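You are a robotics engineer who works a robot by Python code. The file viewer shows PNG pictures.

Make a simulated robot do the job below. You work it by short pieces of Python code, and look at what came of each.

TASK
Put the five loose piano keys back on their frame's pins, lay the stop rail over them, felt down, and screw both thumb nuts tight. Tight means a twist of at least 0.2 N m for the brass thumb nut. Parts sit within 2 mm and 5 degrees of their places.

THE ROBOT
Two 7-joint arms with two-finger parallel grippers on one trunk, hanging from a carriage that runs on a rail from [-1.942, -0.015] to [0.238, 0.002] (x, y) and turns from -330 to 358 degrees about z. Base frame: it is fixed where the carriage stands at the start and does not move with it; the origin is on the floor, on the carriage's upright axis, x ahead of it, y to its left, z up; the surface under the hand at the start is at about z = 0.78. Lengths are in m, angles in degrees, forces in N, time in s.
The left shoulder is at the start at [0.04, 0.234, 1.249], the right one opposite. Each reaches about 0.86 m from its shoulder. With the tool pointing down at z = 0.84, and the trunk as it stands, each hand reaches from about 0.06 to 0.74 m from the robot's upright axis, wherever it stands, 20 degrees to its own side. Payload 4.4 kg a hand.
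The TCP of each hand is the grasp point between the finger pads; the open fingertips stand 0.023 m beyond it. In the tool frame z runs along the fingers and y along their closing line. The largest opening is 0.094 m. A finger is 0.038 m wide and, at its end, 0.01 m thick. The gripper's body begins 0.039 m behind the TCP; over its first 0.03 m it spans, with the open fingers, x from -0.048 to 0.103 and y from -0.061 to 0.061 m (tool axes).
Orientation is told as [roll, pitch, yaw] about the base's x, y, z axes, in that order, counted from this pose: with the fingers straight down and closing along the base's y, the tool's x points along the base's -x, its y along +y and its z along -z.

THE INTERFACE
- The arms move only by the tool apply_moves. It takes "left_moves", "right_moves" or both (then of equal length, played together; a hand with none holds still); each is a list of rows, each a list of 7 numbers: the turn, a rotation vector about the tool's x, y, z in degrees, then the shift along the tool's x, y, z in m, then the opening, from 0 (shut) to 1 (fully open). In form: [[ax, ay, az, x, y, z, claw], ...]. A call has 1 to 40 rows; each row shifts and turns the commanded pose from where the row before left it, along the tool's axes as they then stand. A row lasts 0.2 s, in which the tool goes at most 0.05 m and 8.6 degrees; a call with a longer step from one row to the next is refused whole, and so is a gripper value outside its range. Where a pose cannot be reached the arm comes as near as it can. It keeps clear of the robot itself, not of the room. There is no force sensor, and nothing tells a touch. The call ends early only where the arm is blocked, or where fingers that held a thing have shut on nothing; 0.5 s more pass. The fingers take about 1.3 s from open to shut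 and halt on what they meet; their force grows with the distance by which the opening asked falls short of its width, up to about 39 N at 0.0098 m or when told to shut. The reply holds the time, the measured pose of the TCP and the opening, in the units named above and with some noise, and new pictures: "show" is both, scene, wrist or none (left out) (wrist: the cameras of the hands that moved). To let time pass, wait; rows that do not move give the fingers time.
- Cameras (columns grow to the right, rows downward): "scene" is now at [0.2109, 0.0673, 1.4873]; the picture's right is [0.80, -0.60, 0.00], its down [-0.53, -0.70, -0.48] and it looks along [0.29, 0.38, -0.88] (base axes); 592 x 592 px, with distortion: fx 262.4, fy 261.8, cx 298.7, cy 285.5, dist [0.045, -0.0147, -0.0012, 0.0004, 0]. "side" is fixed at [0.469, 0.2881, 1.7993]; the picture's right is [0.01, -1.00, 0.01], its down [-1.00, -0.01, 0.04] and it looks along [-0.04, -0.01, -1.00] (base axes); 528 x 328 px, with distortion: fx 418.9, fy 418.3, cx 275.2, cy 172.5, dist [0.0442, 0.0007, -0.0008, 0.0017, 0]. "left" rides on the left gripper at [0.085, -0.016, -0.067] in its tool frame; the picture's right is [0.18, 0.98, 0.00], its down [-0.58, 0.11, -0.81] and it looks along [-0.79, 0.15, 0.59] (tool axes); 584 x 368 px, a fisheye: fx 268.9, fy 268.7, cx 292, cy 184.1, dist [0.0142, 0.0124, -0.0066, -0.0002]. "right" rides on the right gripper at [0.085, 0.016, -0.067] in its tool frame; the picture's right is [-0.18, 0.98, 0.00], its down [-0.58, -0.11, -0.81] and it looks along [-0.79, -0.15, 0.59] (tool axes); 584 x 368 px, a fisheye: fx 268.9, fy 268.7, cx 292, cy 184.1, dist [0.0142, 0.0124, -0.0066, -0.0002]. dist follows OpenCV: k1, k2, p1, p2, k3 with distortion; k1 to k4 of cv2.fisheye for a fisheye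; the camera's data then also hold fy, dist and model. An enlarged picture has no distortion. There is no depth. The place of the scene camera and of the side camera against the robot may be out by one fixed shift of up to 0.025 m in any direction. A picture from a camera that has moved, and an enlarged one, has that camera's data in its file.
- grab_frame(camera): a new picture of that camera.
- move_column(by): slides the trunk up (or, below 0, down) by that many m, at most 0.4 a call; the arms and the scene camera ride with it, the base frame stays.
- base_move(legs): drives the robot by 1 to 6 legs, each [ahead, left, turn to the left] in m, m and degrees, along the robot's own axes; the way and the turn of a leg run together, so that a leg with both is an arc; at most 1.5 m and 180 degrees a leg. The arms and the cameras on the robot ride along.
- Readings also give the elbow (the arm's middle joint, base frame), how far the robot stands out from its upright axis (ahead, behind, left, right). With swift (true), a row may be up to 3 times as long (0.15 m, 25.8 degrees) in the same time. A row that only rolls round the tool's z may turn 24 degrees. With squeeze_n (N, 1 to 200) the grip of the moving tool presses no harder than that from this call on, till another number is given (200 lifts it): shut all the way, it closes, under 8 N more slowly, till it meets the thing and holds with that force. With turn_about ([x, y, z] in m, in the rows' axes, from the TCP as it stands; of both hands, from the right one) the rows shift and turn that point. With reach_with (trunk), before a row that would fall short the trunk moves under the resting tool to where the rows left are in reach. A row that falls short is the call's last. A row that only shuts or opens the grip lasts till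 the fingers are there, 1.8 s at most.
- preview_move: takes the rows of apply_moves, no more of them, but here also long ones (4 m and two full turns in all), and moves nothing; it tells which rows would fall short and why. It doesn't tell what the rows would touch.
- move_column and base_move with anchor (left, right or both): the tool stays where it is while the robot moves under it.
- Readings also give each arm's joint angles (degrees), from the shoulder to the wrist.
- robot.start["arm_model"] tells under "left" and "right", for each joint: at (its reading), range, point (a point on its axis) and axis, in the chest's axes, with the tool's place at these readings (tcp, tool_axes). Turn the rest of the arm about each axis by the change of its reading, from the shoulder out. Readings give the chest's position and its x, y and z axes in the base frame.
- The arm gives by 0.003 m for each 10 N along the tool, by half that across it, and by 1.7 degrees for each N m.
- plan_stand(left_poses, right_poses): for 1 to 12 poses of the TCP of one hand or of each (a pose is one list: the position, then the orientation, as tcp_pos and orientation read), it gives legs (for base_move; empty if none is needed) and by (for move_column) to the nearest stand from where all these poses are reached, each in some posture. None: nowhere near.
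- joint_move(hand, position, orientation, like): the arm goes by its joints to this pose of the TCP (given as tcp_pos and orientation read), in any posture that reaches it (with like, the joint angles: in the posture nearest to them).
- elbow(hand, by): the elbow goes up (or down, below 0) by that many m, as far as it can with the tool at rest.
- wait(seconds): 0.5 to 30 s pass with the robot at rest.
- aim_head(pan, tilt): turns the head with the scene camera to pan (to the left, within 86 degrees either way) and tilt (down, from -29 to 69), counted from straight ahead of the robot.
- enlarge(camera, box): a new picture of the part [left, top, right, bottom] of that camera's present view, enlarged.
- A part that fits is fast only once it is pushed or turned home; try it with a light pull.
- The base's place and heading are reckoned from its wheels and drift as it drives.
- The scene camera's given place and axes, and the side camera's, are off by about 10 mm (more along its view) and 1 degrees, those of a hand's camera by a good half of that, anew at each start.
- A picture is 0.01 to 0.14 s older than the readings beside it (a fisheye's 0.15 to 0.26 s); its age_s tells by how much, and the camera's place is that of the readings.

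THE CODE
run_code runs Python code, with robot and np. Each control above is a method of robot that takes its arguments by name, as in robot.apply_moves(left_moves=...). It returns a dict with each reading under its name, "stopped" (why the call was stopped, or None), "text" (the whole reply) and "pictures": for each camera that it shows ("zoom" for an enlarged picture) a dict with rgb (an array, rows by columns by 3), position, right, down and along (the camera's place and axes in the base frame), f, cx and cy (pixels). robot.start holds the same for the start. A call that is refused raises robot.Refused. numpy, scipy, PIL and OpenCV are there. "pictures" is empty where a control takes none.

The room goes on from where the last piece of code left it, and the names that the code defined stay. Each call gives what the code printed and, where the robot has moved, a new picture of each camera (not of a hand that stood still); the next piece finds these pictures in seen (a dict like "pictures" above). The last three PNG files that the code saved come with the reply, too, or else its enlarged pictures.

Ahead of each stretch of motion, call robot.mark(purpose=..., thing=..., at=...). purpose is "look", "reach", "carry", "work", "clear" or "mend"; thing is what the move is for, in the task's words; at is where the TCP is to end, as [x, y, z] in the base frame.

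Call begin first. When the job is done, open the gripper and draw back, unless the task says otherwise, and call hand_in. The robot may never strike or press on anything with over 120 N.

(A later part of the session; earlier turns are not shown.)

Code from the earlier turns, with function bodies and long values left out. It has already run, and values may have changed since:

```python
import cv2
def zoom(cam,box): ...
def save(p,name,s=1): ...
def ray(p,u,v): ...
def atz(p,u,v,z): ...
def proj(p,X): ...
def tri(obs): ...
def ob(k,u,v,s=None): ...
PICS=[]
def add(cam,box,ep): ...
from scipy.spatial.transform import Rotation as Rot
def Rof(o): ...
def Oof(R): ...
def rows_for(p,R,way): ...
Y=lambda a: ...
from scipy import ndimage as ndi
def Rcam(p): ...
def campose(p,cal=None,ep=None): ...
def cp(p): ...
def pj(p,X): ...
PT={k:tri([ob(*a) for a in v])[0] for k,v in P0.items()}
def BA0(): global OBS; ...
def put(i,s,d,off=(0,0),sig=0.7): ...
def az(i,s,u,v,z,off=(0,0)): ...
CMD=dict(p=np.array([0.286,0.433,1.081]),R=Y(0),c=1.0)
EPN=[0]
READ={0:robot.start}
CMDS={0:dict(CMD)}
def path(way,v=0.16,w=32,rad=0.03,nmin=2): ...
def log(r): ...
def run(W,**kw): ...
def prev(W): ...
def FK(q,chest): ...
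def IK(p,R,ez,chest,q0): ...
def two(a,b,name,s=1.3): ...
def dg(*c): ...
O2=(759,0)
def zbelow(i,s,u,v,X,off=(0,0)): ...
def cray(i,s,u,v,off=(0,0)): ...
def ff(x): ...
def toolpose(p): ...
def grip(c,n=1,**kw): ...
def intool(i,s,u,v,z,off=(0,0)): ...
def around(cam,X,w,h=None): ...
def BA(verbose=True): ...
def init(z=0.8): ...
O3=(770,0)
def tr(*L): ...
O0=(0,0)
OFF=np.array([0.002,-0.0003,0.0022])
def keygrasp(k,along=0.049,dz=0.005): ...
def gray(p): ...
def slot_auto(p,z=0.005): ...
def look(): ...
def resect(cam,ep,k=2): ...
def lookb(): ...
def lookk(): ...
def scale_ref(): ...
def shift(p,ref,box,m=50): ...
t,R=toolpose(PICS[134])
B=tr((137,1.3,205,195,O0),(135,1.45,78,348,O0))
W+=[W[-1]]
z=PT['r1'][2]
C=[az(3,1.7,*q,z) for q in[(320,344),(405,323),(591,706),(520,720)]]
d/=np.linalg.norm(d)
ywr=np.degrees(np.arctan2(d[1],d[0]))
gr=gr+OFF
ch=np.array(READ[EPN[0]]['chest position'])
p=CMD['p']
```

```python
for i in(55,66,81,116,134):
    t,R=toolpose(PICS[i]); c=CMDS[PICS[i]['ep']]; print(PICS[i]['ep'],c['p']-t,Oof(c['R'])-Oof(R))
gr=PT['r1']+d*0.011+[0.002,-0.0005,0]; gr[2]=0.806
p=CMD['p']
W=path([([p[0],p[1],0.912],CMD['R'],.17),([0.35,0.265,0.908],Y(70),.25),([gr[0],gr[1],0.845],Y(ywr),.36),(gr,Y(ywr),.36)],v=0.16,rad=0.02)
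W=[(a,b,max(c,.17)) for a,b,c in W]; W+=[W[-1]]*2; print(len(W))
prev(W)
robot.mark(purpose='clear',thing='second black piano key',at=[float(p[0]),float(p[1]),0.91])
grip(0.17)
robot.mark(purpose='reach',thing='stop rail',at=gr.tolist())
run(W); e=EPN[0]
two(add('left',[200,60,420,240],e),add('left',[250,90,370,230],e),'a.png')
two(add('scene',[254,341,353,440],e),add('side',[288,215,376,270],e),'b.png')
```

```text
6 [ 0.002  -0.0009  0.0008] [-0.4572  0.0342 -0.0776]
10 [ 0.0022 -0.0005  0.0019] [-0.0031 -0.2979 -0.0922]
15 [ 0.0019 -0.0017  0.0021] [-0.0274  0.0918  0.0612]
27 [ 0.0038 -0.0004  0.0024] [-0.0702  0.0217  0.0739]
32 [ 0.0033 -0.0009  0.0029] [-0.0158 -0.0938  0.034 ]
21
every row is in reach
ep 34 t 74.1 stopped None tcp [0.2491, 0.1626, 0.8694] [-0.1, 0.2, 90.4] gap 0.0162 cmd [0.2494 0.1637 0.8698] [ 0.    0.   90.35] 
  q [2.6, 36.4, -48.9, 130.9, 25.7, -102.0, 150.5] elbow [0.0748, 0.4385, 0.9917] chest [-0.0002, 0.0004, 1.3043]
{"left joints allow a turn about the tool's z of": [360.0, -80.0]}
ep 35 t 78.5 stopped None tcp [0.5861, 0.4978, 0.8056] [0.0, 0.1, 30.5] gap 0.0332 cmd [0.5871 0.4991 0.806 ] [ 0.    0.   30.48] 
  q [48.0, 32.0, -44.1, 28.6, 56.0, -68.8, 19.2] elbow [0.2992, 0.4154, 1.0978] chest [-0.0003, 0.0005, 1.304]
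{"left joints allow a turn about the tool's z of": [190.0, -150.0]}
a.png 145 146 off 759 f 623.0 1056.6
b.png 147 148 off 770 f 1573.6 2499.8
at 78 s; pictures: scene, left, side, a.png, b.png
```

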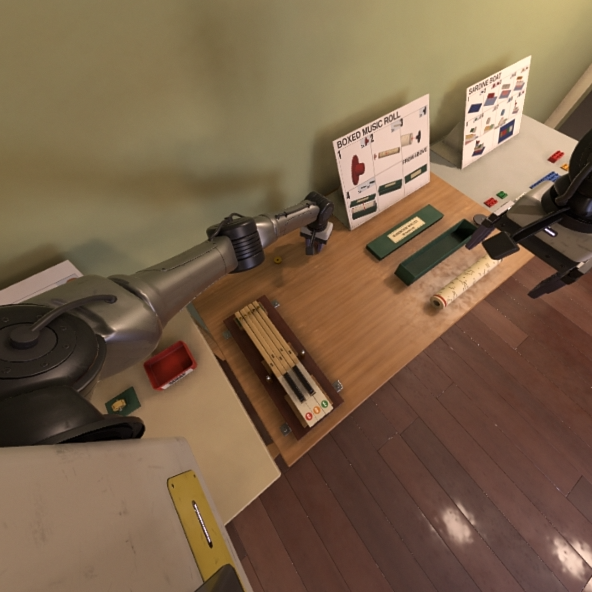

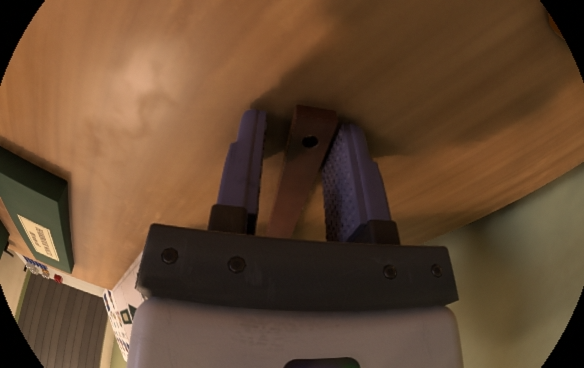

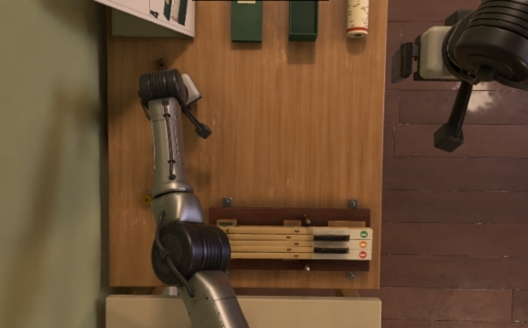

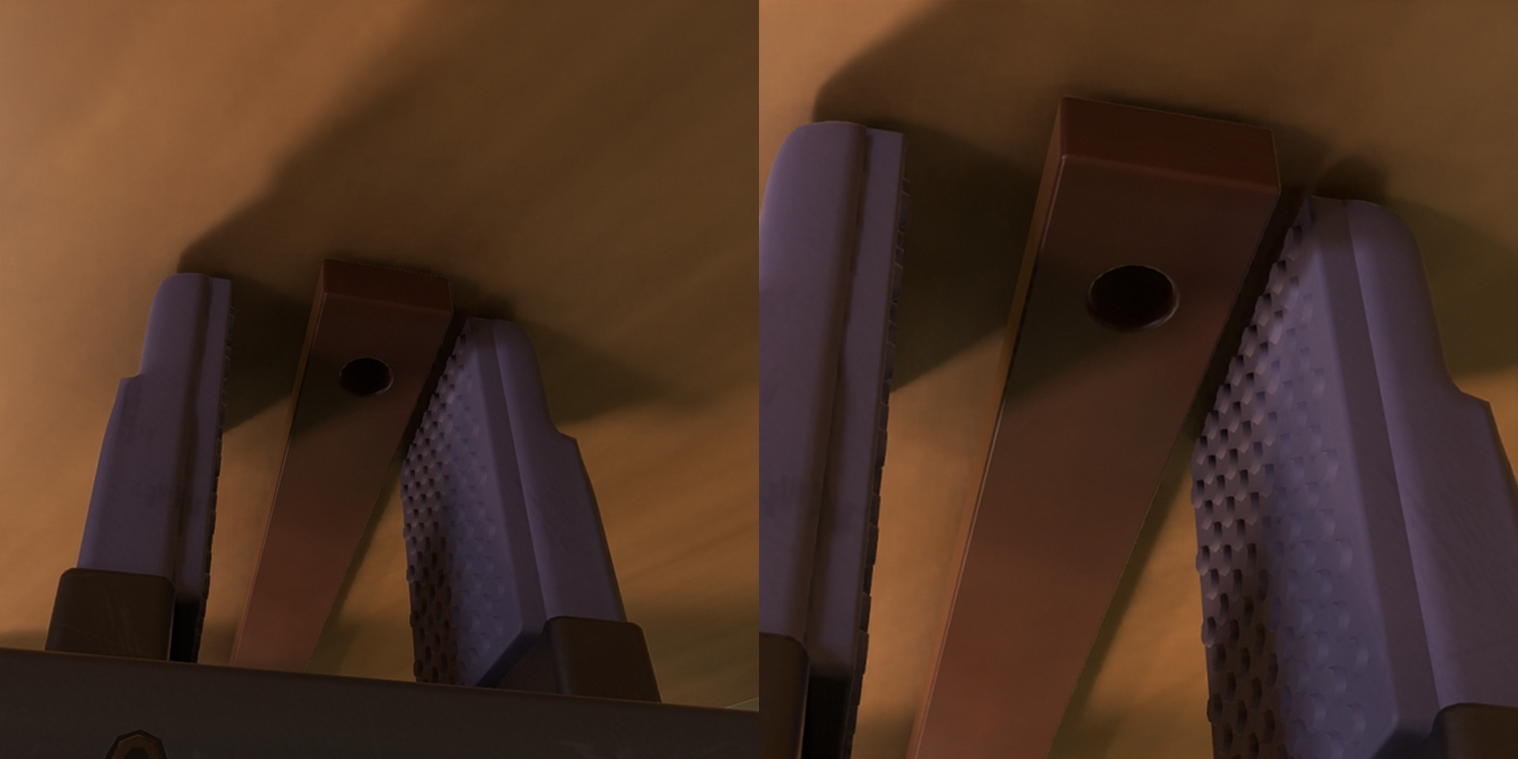

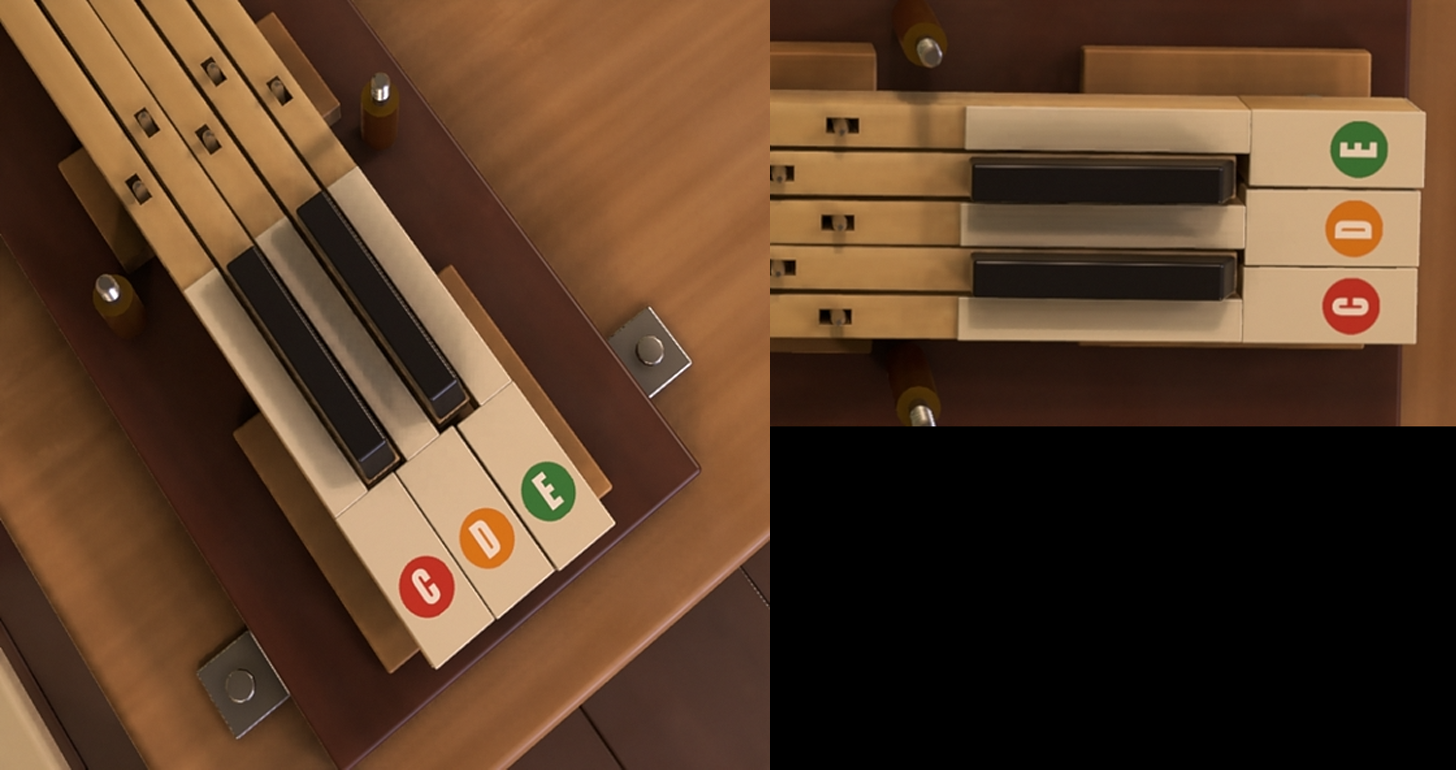

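```python
t,R=toolpose(PICS[146]); print(t,Oof(R),R.T@(PT['r1']-t))
for z in(0.014,0.016,0.018):
    a,b,h=intool(146,1.3,1061,153,z,O2),intool(146,1.3,1282,192,z,O2),intool(146,1.3,1133,298,z,O2); e1,e2=intool(146,1.3,917,750,z,O2),intool(146,1.3,1053,750,z,O2)
    print(z,a,b,'w',np.linalg.norm(a-b).round(4),'hole',h,'far',(e1+e2)/2,np.linalg.norm(e1-e2).round(4))
```

```text
[0.586  0.4977 0.8038] [-0.0338 -0.0432 30.3112] [0.0109 0.0021 0.0154]
0.014 [ 0.0266 -0.0059  0.014 ] [0.0261 0.012  0.014 ] w 0.0179 hole [0.0126 0.0031 0.014 ] far [-0.0746  0.0035  0.014 ] 0.0186
0.016 [ 0.0251 -0.0056  0.016 ] [0.0245 0.0127 0.016 ] w 0.0183 hole [0.0107 0.0037 0.016 ] far [-0.0786  0.004   0.016 ] 0.019
0.018 [ 0.0235 -0.0053  0.018 ] [0.023  0.0134 0.018 ] w 0.0188 hole [0.0088 0.0042 0.018 ] far [-0.0825  0.0045  0.018 ] 0.0194
at 78 s; pictures: none, as the robot has not moved
```

```python
q=CMD['p']+CMD['R']@[0,0.0032,0]
run([(q,CMD['R'],0.28),(q,CMD['R'],0),(q,CMD['R'],0)])
a=add('left',[250,90,370,230],EPN[0])
assert 0.016<READ[EPN[0]]['left_finger_gap']<0.019
tg=np.array([0.2208,0.2008,0.898]); p=CMD['p']
W=path([([p[0]-0.004,p[1]-0.003,0.845],CMD['R'],0),([0.36,0.33,0.902],Y(8),0),([tg[0],tg[1],0.905],Y(0.3),0),(tg,Y(0.3),0)],v=0.12,rad=0.02); W+=[W[-1]]*3; print(len(W),tg)
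prev(W)
robot.mark(purpose='carry',thing='stop rail',at=[float(tg[0]),float(tg[1]),0.871])
run(W); e=EPN[0]
two(a,add('left',[250,90,370,230],e),'a.png')
two(add('scene',[240,315,339,414],e),add('side',[265,205,353,260],e),'b.png')
save(add('left',[190,20,420,240],e),'c.png',1.7)
```

```text
ep 36 t 79.5 stopped None tcp [0.5847, 0.501, 0.805] [0.0, 0.1, 30.5] gap 0.0173 cmd [0.5854 0.5019 0.806 ] [ 0.    0.   30.48] 
  q [47.7, 32.4, -44.0, 29.0, 56.1, -68.8, 19.1] elbow [0.2976, 0.4178, 1.1008] chest [-0.0002, 0.0004, 1.304]
{"left joints allow a turn about the tool's z of": [190.0, -160.0]}
26 [0.2208 0.2008 0.898 ]
every row is in reach
ep 37 t 84.8 stopped None tcp [0.2196, 0.2005, 0.8988] [-0.1, -0.3, 0.6] gap 0.0173 cmd [0.2208 0.2008 0.898 ] [0.  0.  0.3] 
  q [10.7, 50.4, -60.5, 139.5, 32.4, -96.0, 72.6] elbow [0.1052, 0.5055, 1.0523] chest [-0.0002, 0.0004, 1.3038]
{"left joints allow a turn about the tool's z of": [290.0, -170.0]}
a.png 149 150 off 759 f 1056.6 1056.6
b.png 151 152 off 770 f 1571.0 2499.8
at 85 s; pictures: scene, left, side, a.png, b.png, c.png
```

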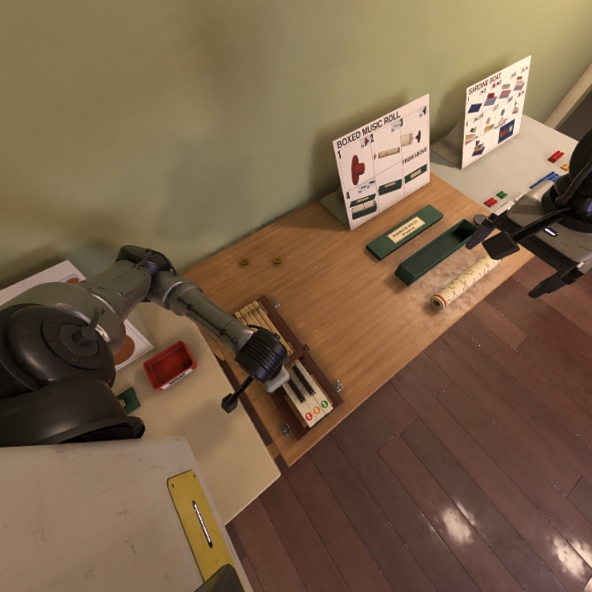

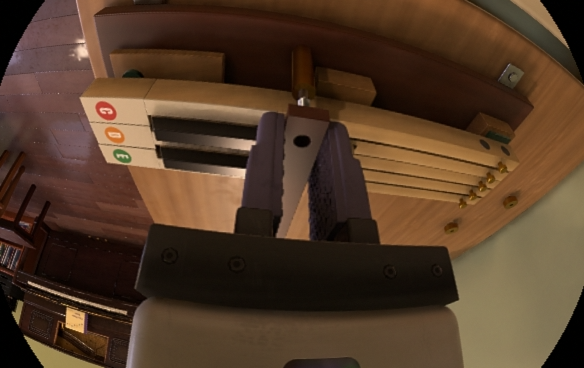

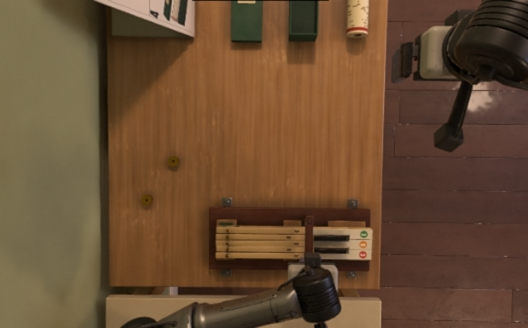

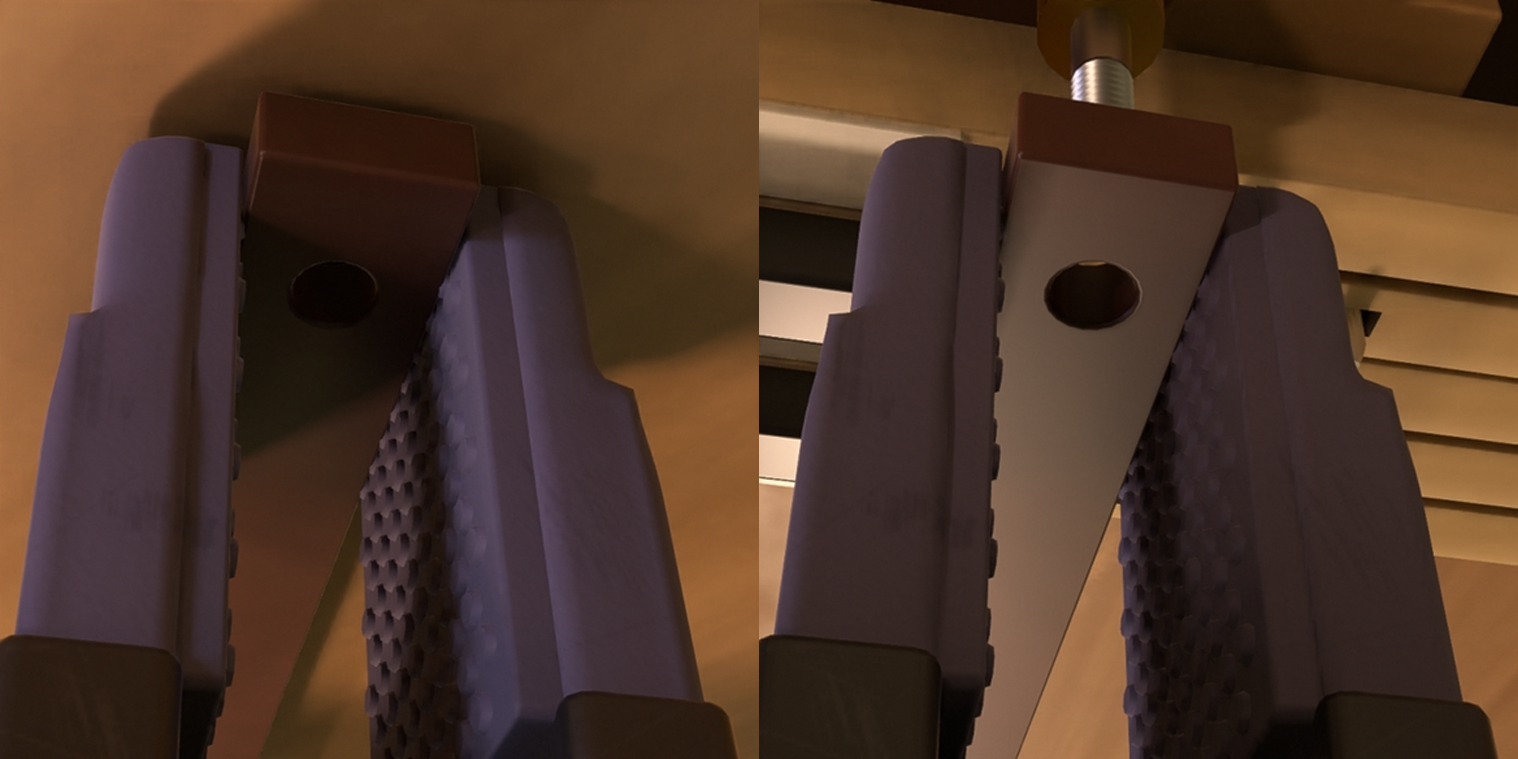

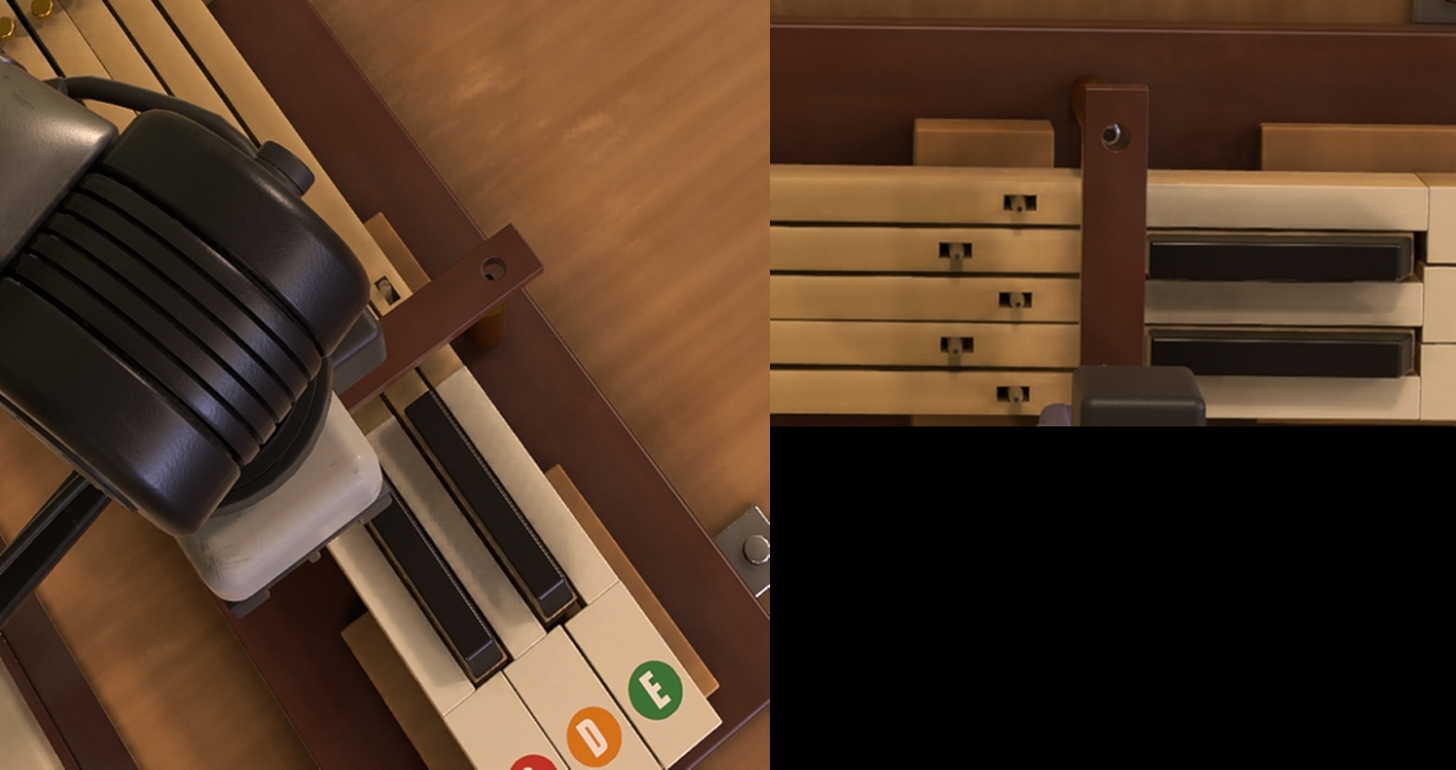

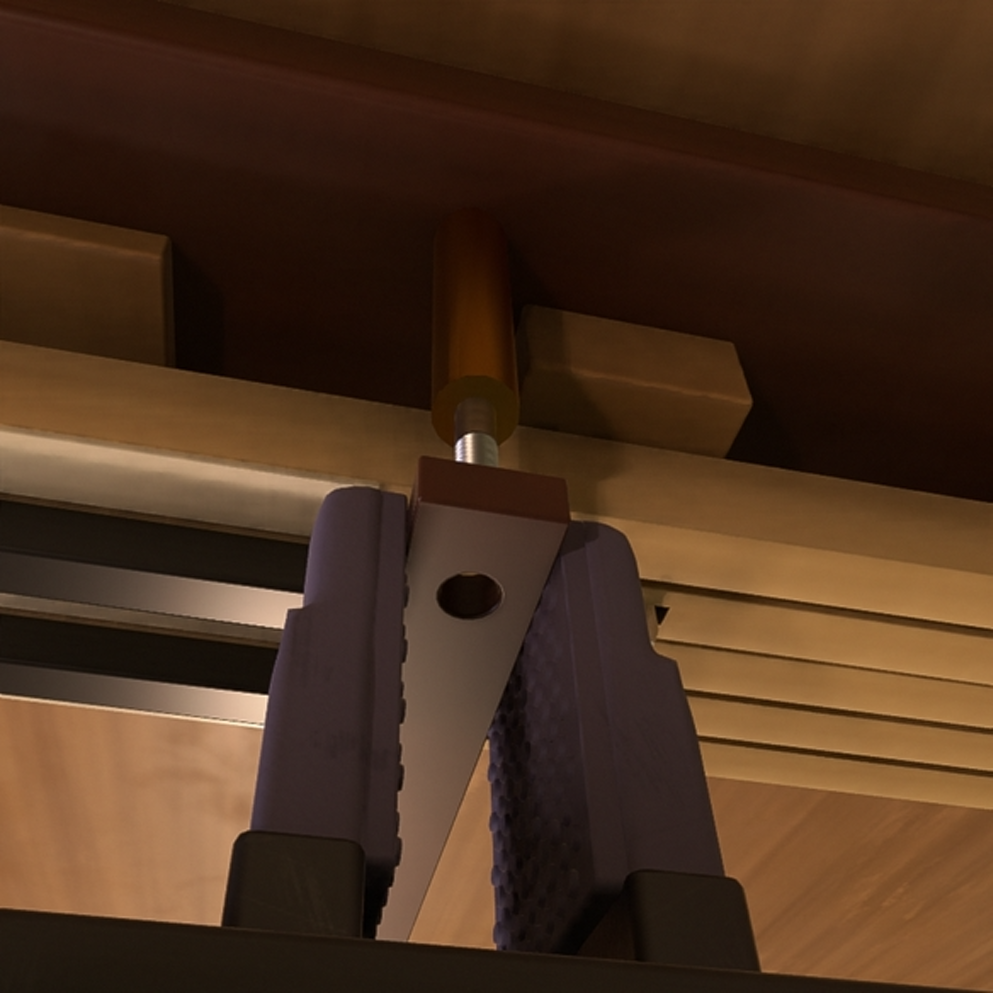

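```python
PT['postM']=np.array([*PT['studM'][:2],0.846]); PT['postP']=np.array([*PT['studP'][:2],0.846])
put(153,1.7,dict(postM=(475.5,413))); put(153,1.7,dict(b4=(752,402),f4=(166,260)),sig=2)
resect('left',37)
F=tr((151,1.3,493.5,268.5,O0),(152,1.3,1116,136,O3)); print('far',F,PT['studP'],'ref',tr((147,1.3,379.5,80.5,O0),(148,1.3,930,54,O3)))
t,R=toolpose(PICS[150]); print(t,Oof(R))
for z in(0.014,0.015): h=intool(150,1.3,1093,295,z,O2); print(h,t+R@h,PT['studM'])
```

```text
resect left 37 [0.04 0.26 0.02] [-1.38  0.16 -0.12] max 1.0
far (array([0.3154, 0.2004, 0.884 ]), [np.float64(9.242488393311127e-05), np.float64(9.242488393300793e-05)]) [0.3139 0.2012 0.8694] ref (array([0.314 , 0.2015, 0.8684]), [np.float64(0.00017305562103917267), np.float64(0.00017305562103908962)])
[0.2194 0.2001 0.897 ] [-0.0776  0.0877  0.441 ]
[ 0.0123 -0.0003  0.014 ] [0.207  0.1997 0.883 ] [0.2061 0.2008 0.8695]
[ 0.0113 -0.0001  0.015 ] [0.208  0.1999 0.882 ] [0.2061 0.2008 0.8695]
at 85 s; pictures: none, as the robot has not moved
```

```python
p=CMD['p']+[-0.0014,0.001,0]
W=path([(p+[0,0,-0.002],Y(0.3),0),(p+[0,0,-0.0286],Y(0.3),0)],v=0.018,rad=0.001); W+=[W[-1]]*2; print(len(W))
run(W); e=EPN[0]
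two(add('left',[190,20,420,240],e),add('left',[250,90,370,230],e),'a.png')
two(add('scene',[240,315,339,414],e),add('side',[265,205,353,260],e),'b.png')
two(add('left',[430,215,490,275],e),add('left',[490,190,550,250],e),'c.png')
```

```text
12
ep 38 t 87.4 stopped None tcp [0.2188, 0.2027, 0.8716] [-0.3, -0.7, 0.5] gap 0.0172 cmd [0.2194 0.2018 0.8694] [0.  0.  0.3] 
  q [8.7, 50.3, -61.6, 135.8, 29.0, -91.5, 71.2] elbow [0.0939, 0.505, 1.0486] chest [-0.0006, -0.0009, 1.3033]
{"left joints allow a turn about the tool's z of": [290.0, -170.0]}
a.png 154 155 off 759 f 558.0 1056.6
b.png 156 157 off 770 f 1571.0 2499.8
c.png 158 159 off 759 f 1564.1 1108.9
at 87 s; pictures: scene, left, side, a.png, b.png, c.png
```

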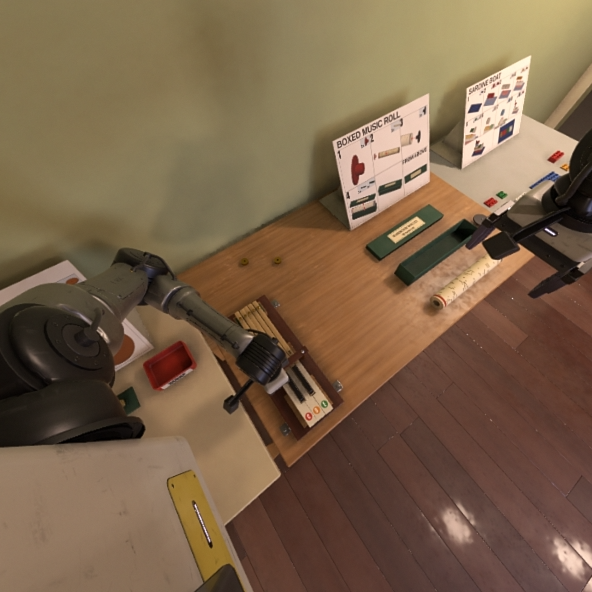

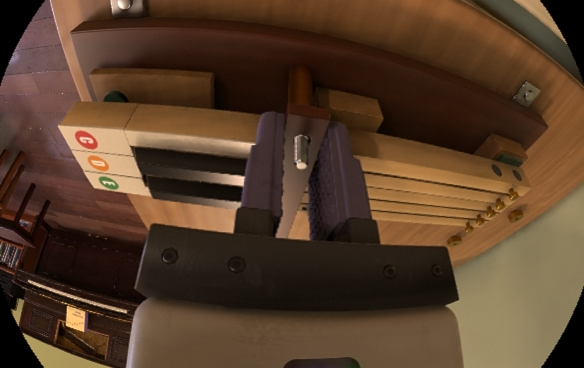

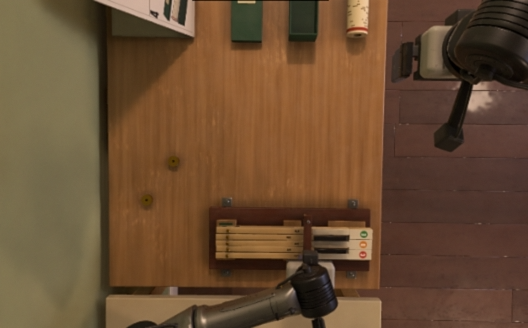

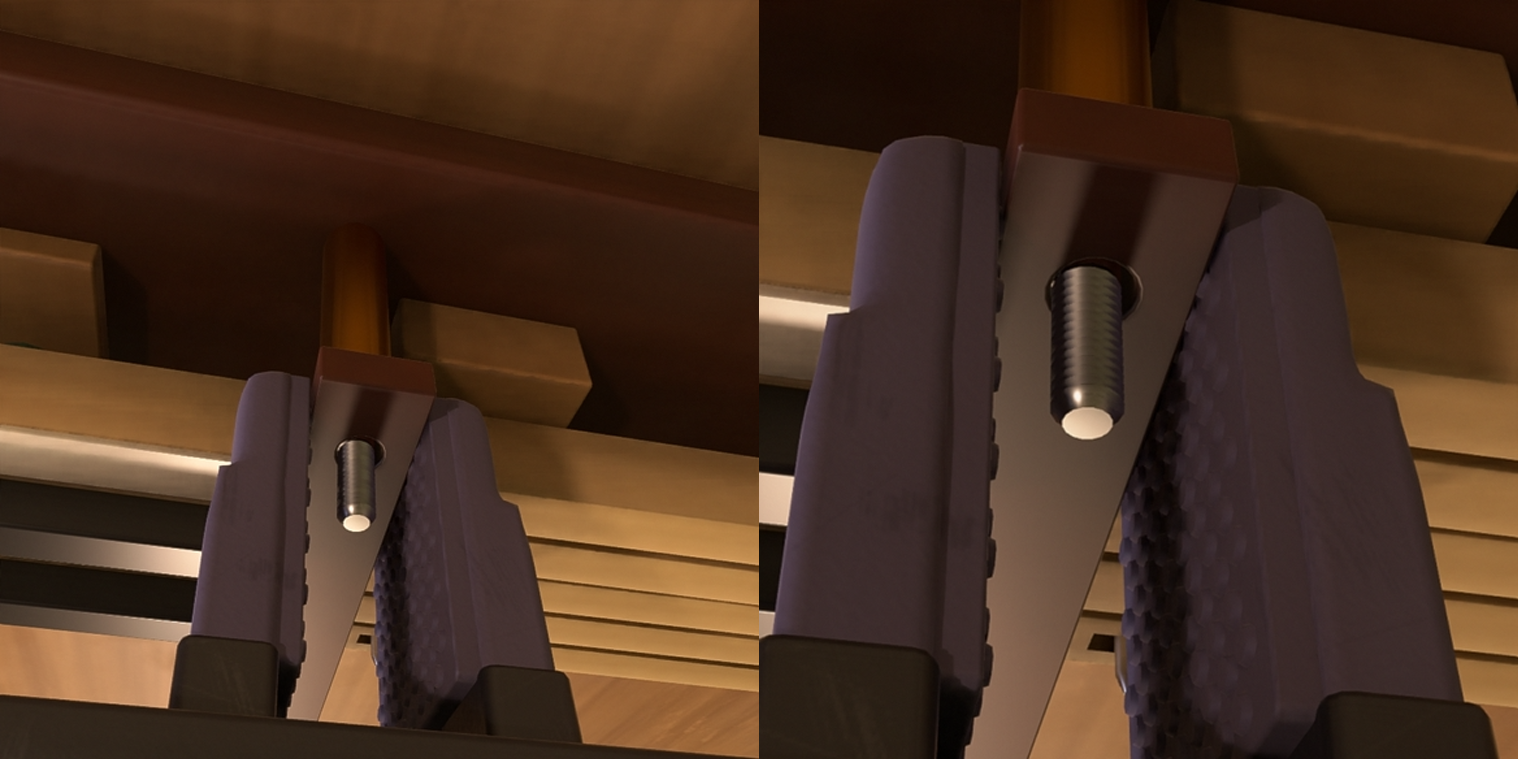

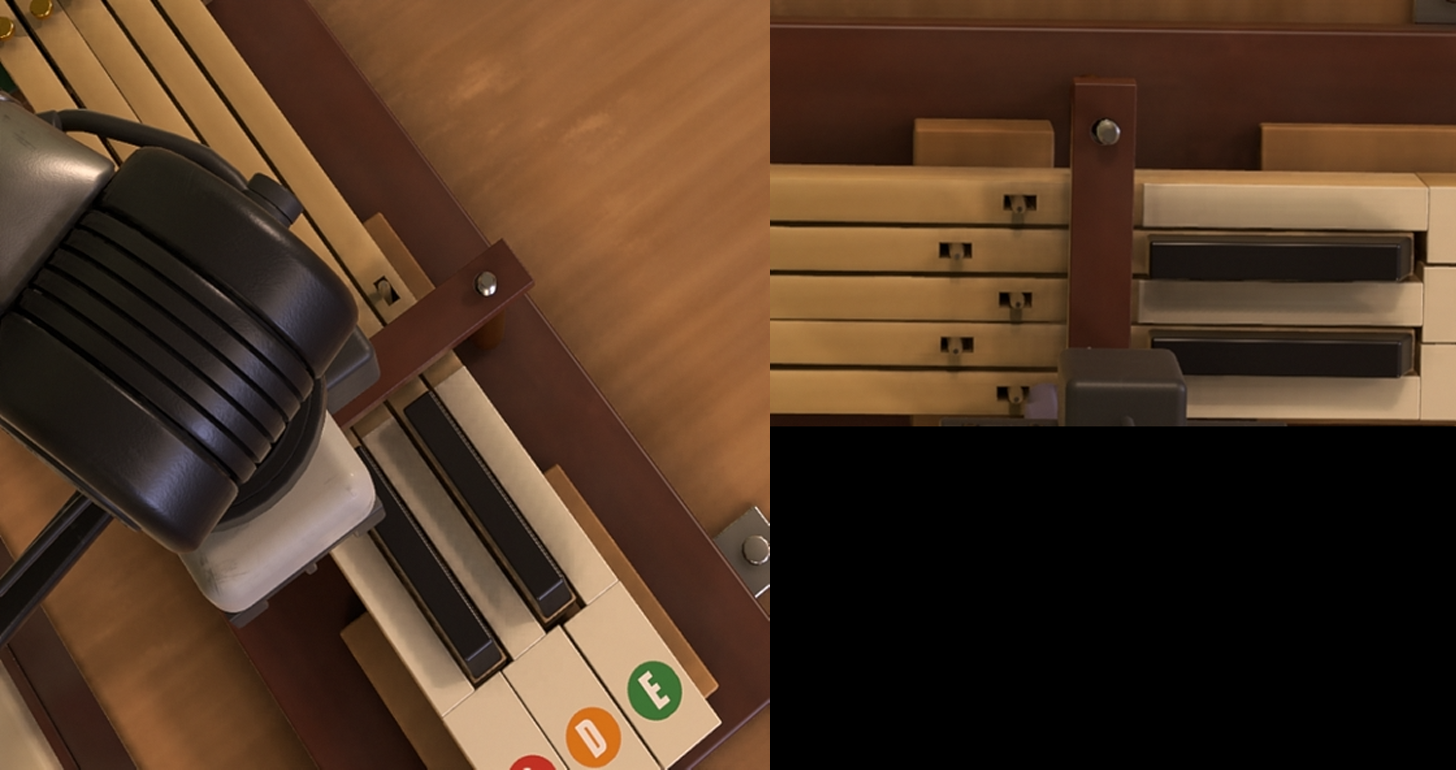

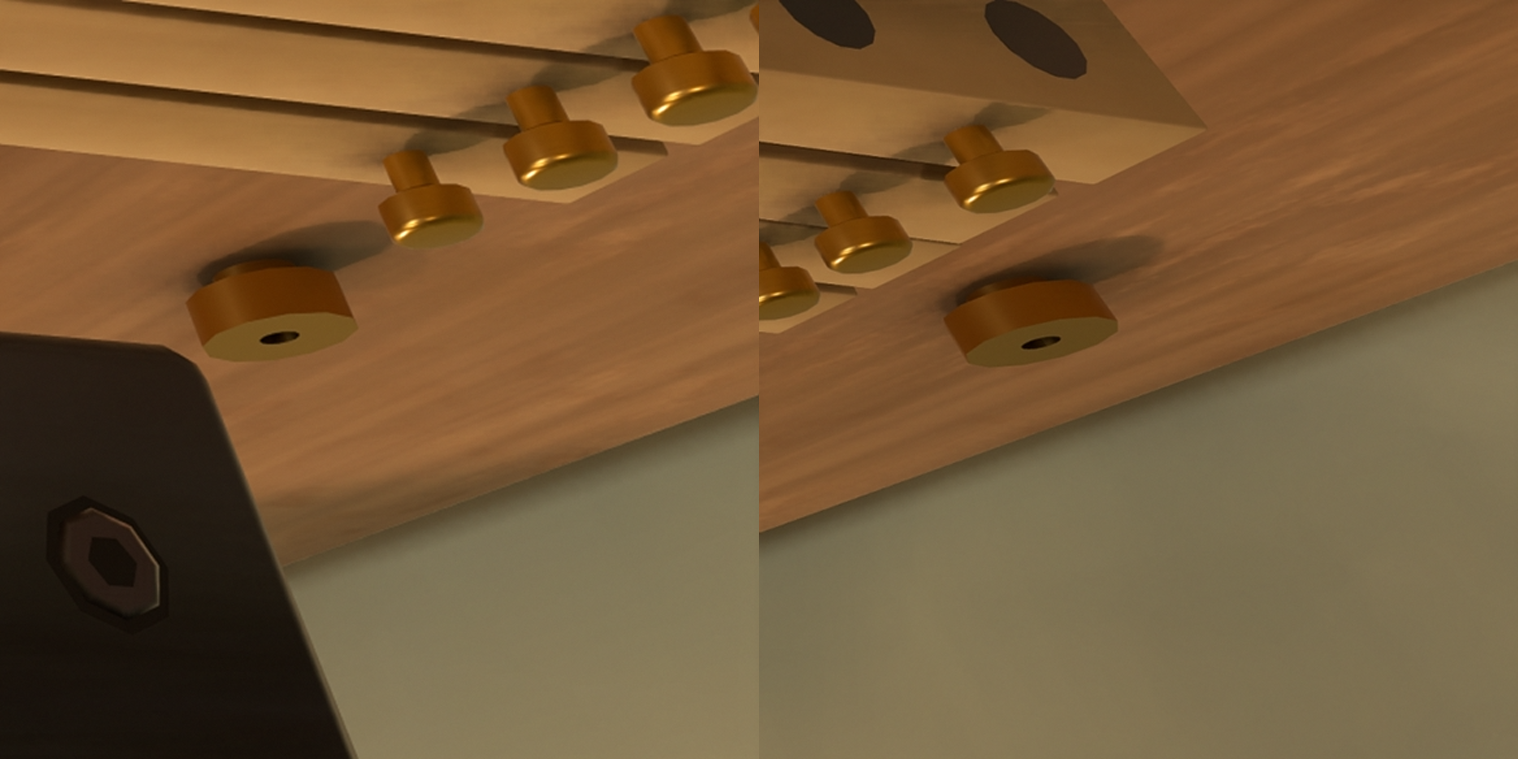

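```python
def rectify(p,X,half=0.02,n=400):
    g=np.linspace(-half,half,n); xx,yy=np.meshgrid(g,-g); P=np.stack([xx.ravel()+X[0],yy.ravel()+X[1],np.full(n*n,X[2])],1)
    uv=pj(p,P).astype(np.float32).reshape(n,n,2); return cv2.remap(np.ascontiguousarray(p['rgb']),uv[...,0],uv[...,1],cv2.INTER_CUBIC)
ims=[]
for k in('nut1','nut2'):
    im=rectify(PICS[4],PT[k]); f=im.astype(float); m=((f[...,1]-f[...,2])/(f[...,0]+1)>0.5)&(f[...,1]/(f[...,0]+1)>0.58)
    m=ndi.binary_fill_holes(m); c=max(cv2.findContours(m.astype(np.uint8),cv2.RETR_EXTERNAL,cv2.CHAIN_APPROX_NONE)[0],key=len)[:,0].astype(float)
    ctr=c.mean(0); zc=(c[:,0]-ctr[0])-1j*(c[:,1]-ctr[1]); r=np.abs(zc); th=np.angle(zc)
    A=[np.mean((r-r.mean())*np.exp(1j*n*th)) for n in range(8,19)]; n=8+int(np.argmax(np.abs(A))); print(k,ctr,r.mean()/10,'n',n,'vertex at',np.degrees(np.angle(A[n-8]))/n)
    ims.append(im)
save(np.hstack(ims),'a.png',1.5)
def simq(q,W,ch):
    q=np.array(q,float); E=[]
    for p,R,_ in W:
        for it in range(4):
            a,b,el=FK(q,ch); err=np.r_[p-a,Rot.from_matrix(R@b.T).as_rotvec()]; J=np.zeros((6,7))
            for j in range(7):
                qq=q.copy(); qq[j]+=.01; a2,b2,_=FK(qq,ch); J[:,j]=np.r_[a2-a,Rot.from_matrix(b2@b.T).as_rotvec()]/.01
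            q+=np.linalg.pinv(J)@err*(.5 if it==0 else 1)
        E.append(FK(q,ch)[2])
    return q,np.array(E)
p=CMD['p']; q0=READ[EPN[0]]['left_joint angles']
for k in('nut1','nut2'):
    g=np.array([*PT[k][:2],0.807])
    W=path([([p[0],p[1],0.91],CMD['R'],.23),([g[0],g[1]-0.03,0.89],Y(70),.45),(g,Y(80),.45)],v=0.15)
    q,E=simq(q0,W,ch); print(k,q.round(0),E[-1],E[:,1].max()); prev(W)
S=np.array([0.2085,0.2013,0.9])
for a,b in((90,-240),(80,-220)):
    prev([([p[0],p[1],0.91],CMD['R'],.23),(S,Y(a),.2)]+[(S,Y(y),.2) for y in np.linspace(a,b,15)[1:]])
print('wall',atz(cp(PICS[2]),(235+.5)/2-.5,160,0.78),atz(cp(PICS[2]),(270+.5)/2-.5,160,0.78))
```

```text
nut1 [201.8317 200.0524] 11.9656872487571 n 12 vertex at 4.626460672223394
nut2 [187.254  203.5092] 12.459226455118639 n 12 vertex at 10.631234870490468
nut1 [ 18.  54. -34.  74.  59. -71.  86.] [0.1384 0.5261 1.0883] 0.5653187615612869
every row is in reach
nut2 [  6.  69. -38.  81.  71. -57.  85.] [0.0791 0.577  1.154 ] 0.6008816036749914
every row is in reach
every row is in reach
every row is in reach
wall [0.5067 0.6996 0.78  ] [0.507  0.6779 0.78  ]
at 87 s; pictures: scene, side, a.png
```

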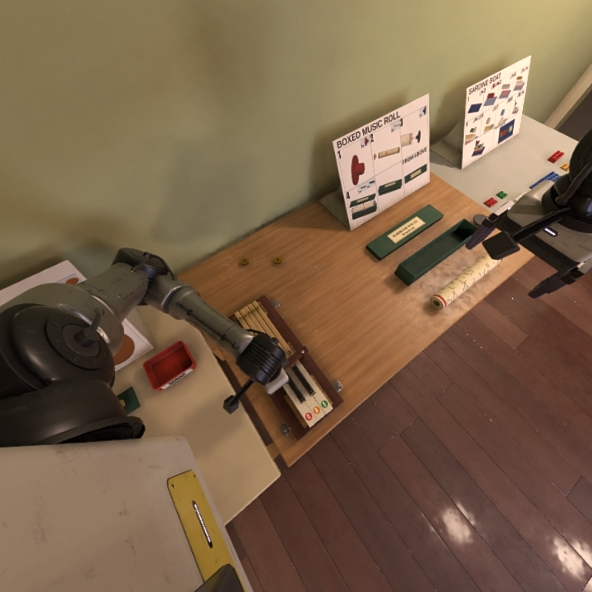

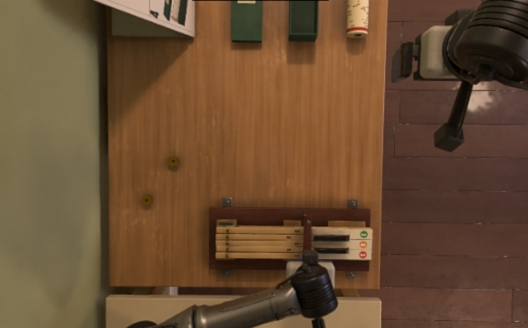

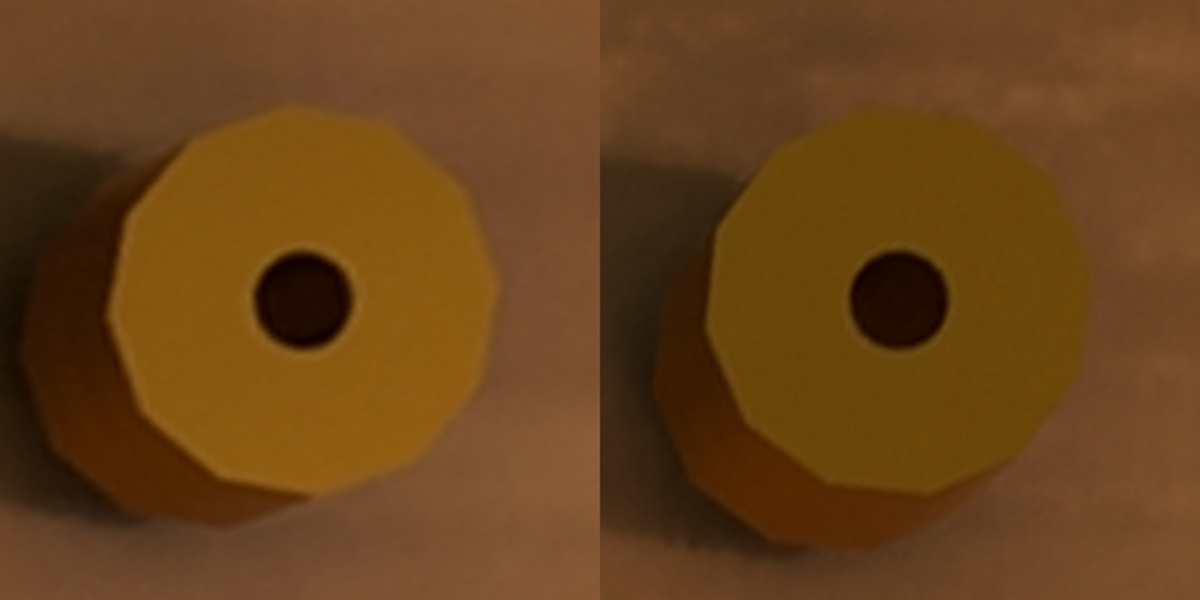

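```python
p=CMD['p']+[0,-0.0005,0]
robot.mark(purpose='clear',thing='stop rail',at=[float(p[0]),float(p[1]),0.91])
run([(p,CMD['R'],0),(p,CMD['R'],0.228)])
g=np.array([PT['nut1'][0]+0.0015,PT['nut1'][1]+0.0005,0.807])
W=path([([p[0],p[1],0.912],CMD['R'],.228),([0.36,0.33,0.90],Y(40),.36),([g[0],g[1],0.84],Y(79.6),.43),(g,Y(79.6),.43)],v=0.15,w=38,rad=0.016); W+=[W[-1]]*2; print(len(W))
prev(W)
robot.mark(purpose='reach',thing='first thumb nut',at=g.tolist())
run(W)
def lookn(cb=(240,315)):
    e=EPN[0]
    two(add('left',[190,20,420,240],e),add('left',[255,85,365,195],e),'a.png')
    two(add('scene',[cb[0],cb[1],cb[0]+99,cb[1]+99],e),add('side',[265,205,375,274],e),'b.png')
lookn()
```

```text
ep 39 t 88.5 stopped None tcp [0.2176, 0.2009, 0.8678] [-0.1, 0.1, 0.5] gap 0.0213 cmd [0.2194 0.2013 0.8694] [0.  0.  0.3] 
  q [8.9, 50.1, -61.6, 135.1, 29.9, -91.7, 70.9] elbow [0.0936, 0.5041, 1.0455] chest [-0.0008, -0.0008, 1.3035]
{"left joints allow a turn about the tool's z of": [290.0, -170.0]}
20
every row is in reach
ep 40 t 92.6 stopped None tcp [0.4437, 0.52, 0.8063] [0.0, 0.3, 79.6] gap 0.0412 cmd [0.4442 0.5204 0.807 ] [ 0.   0.  79.6] 
  q [17.5, 52.7, -32.1, 73.7, 57.5, -72.3, 84.6] elbow [0.1355, 0.5236, 1.0849] chest [0.0003, -0.0, 1.3046]
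{"left joints allow a turn about the tool's z of": [260.0, -170.0]}
a.png 160 161 off 759 f 558.0 1336.5
b.png 162 163 off 770 f 1571.0 1995.0
at 93 s; pictures: scene, left, side, a.png, b.png
```

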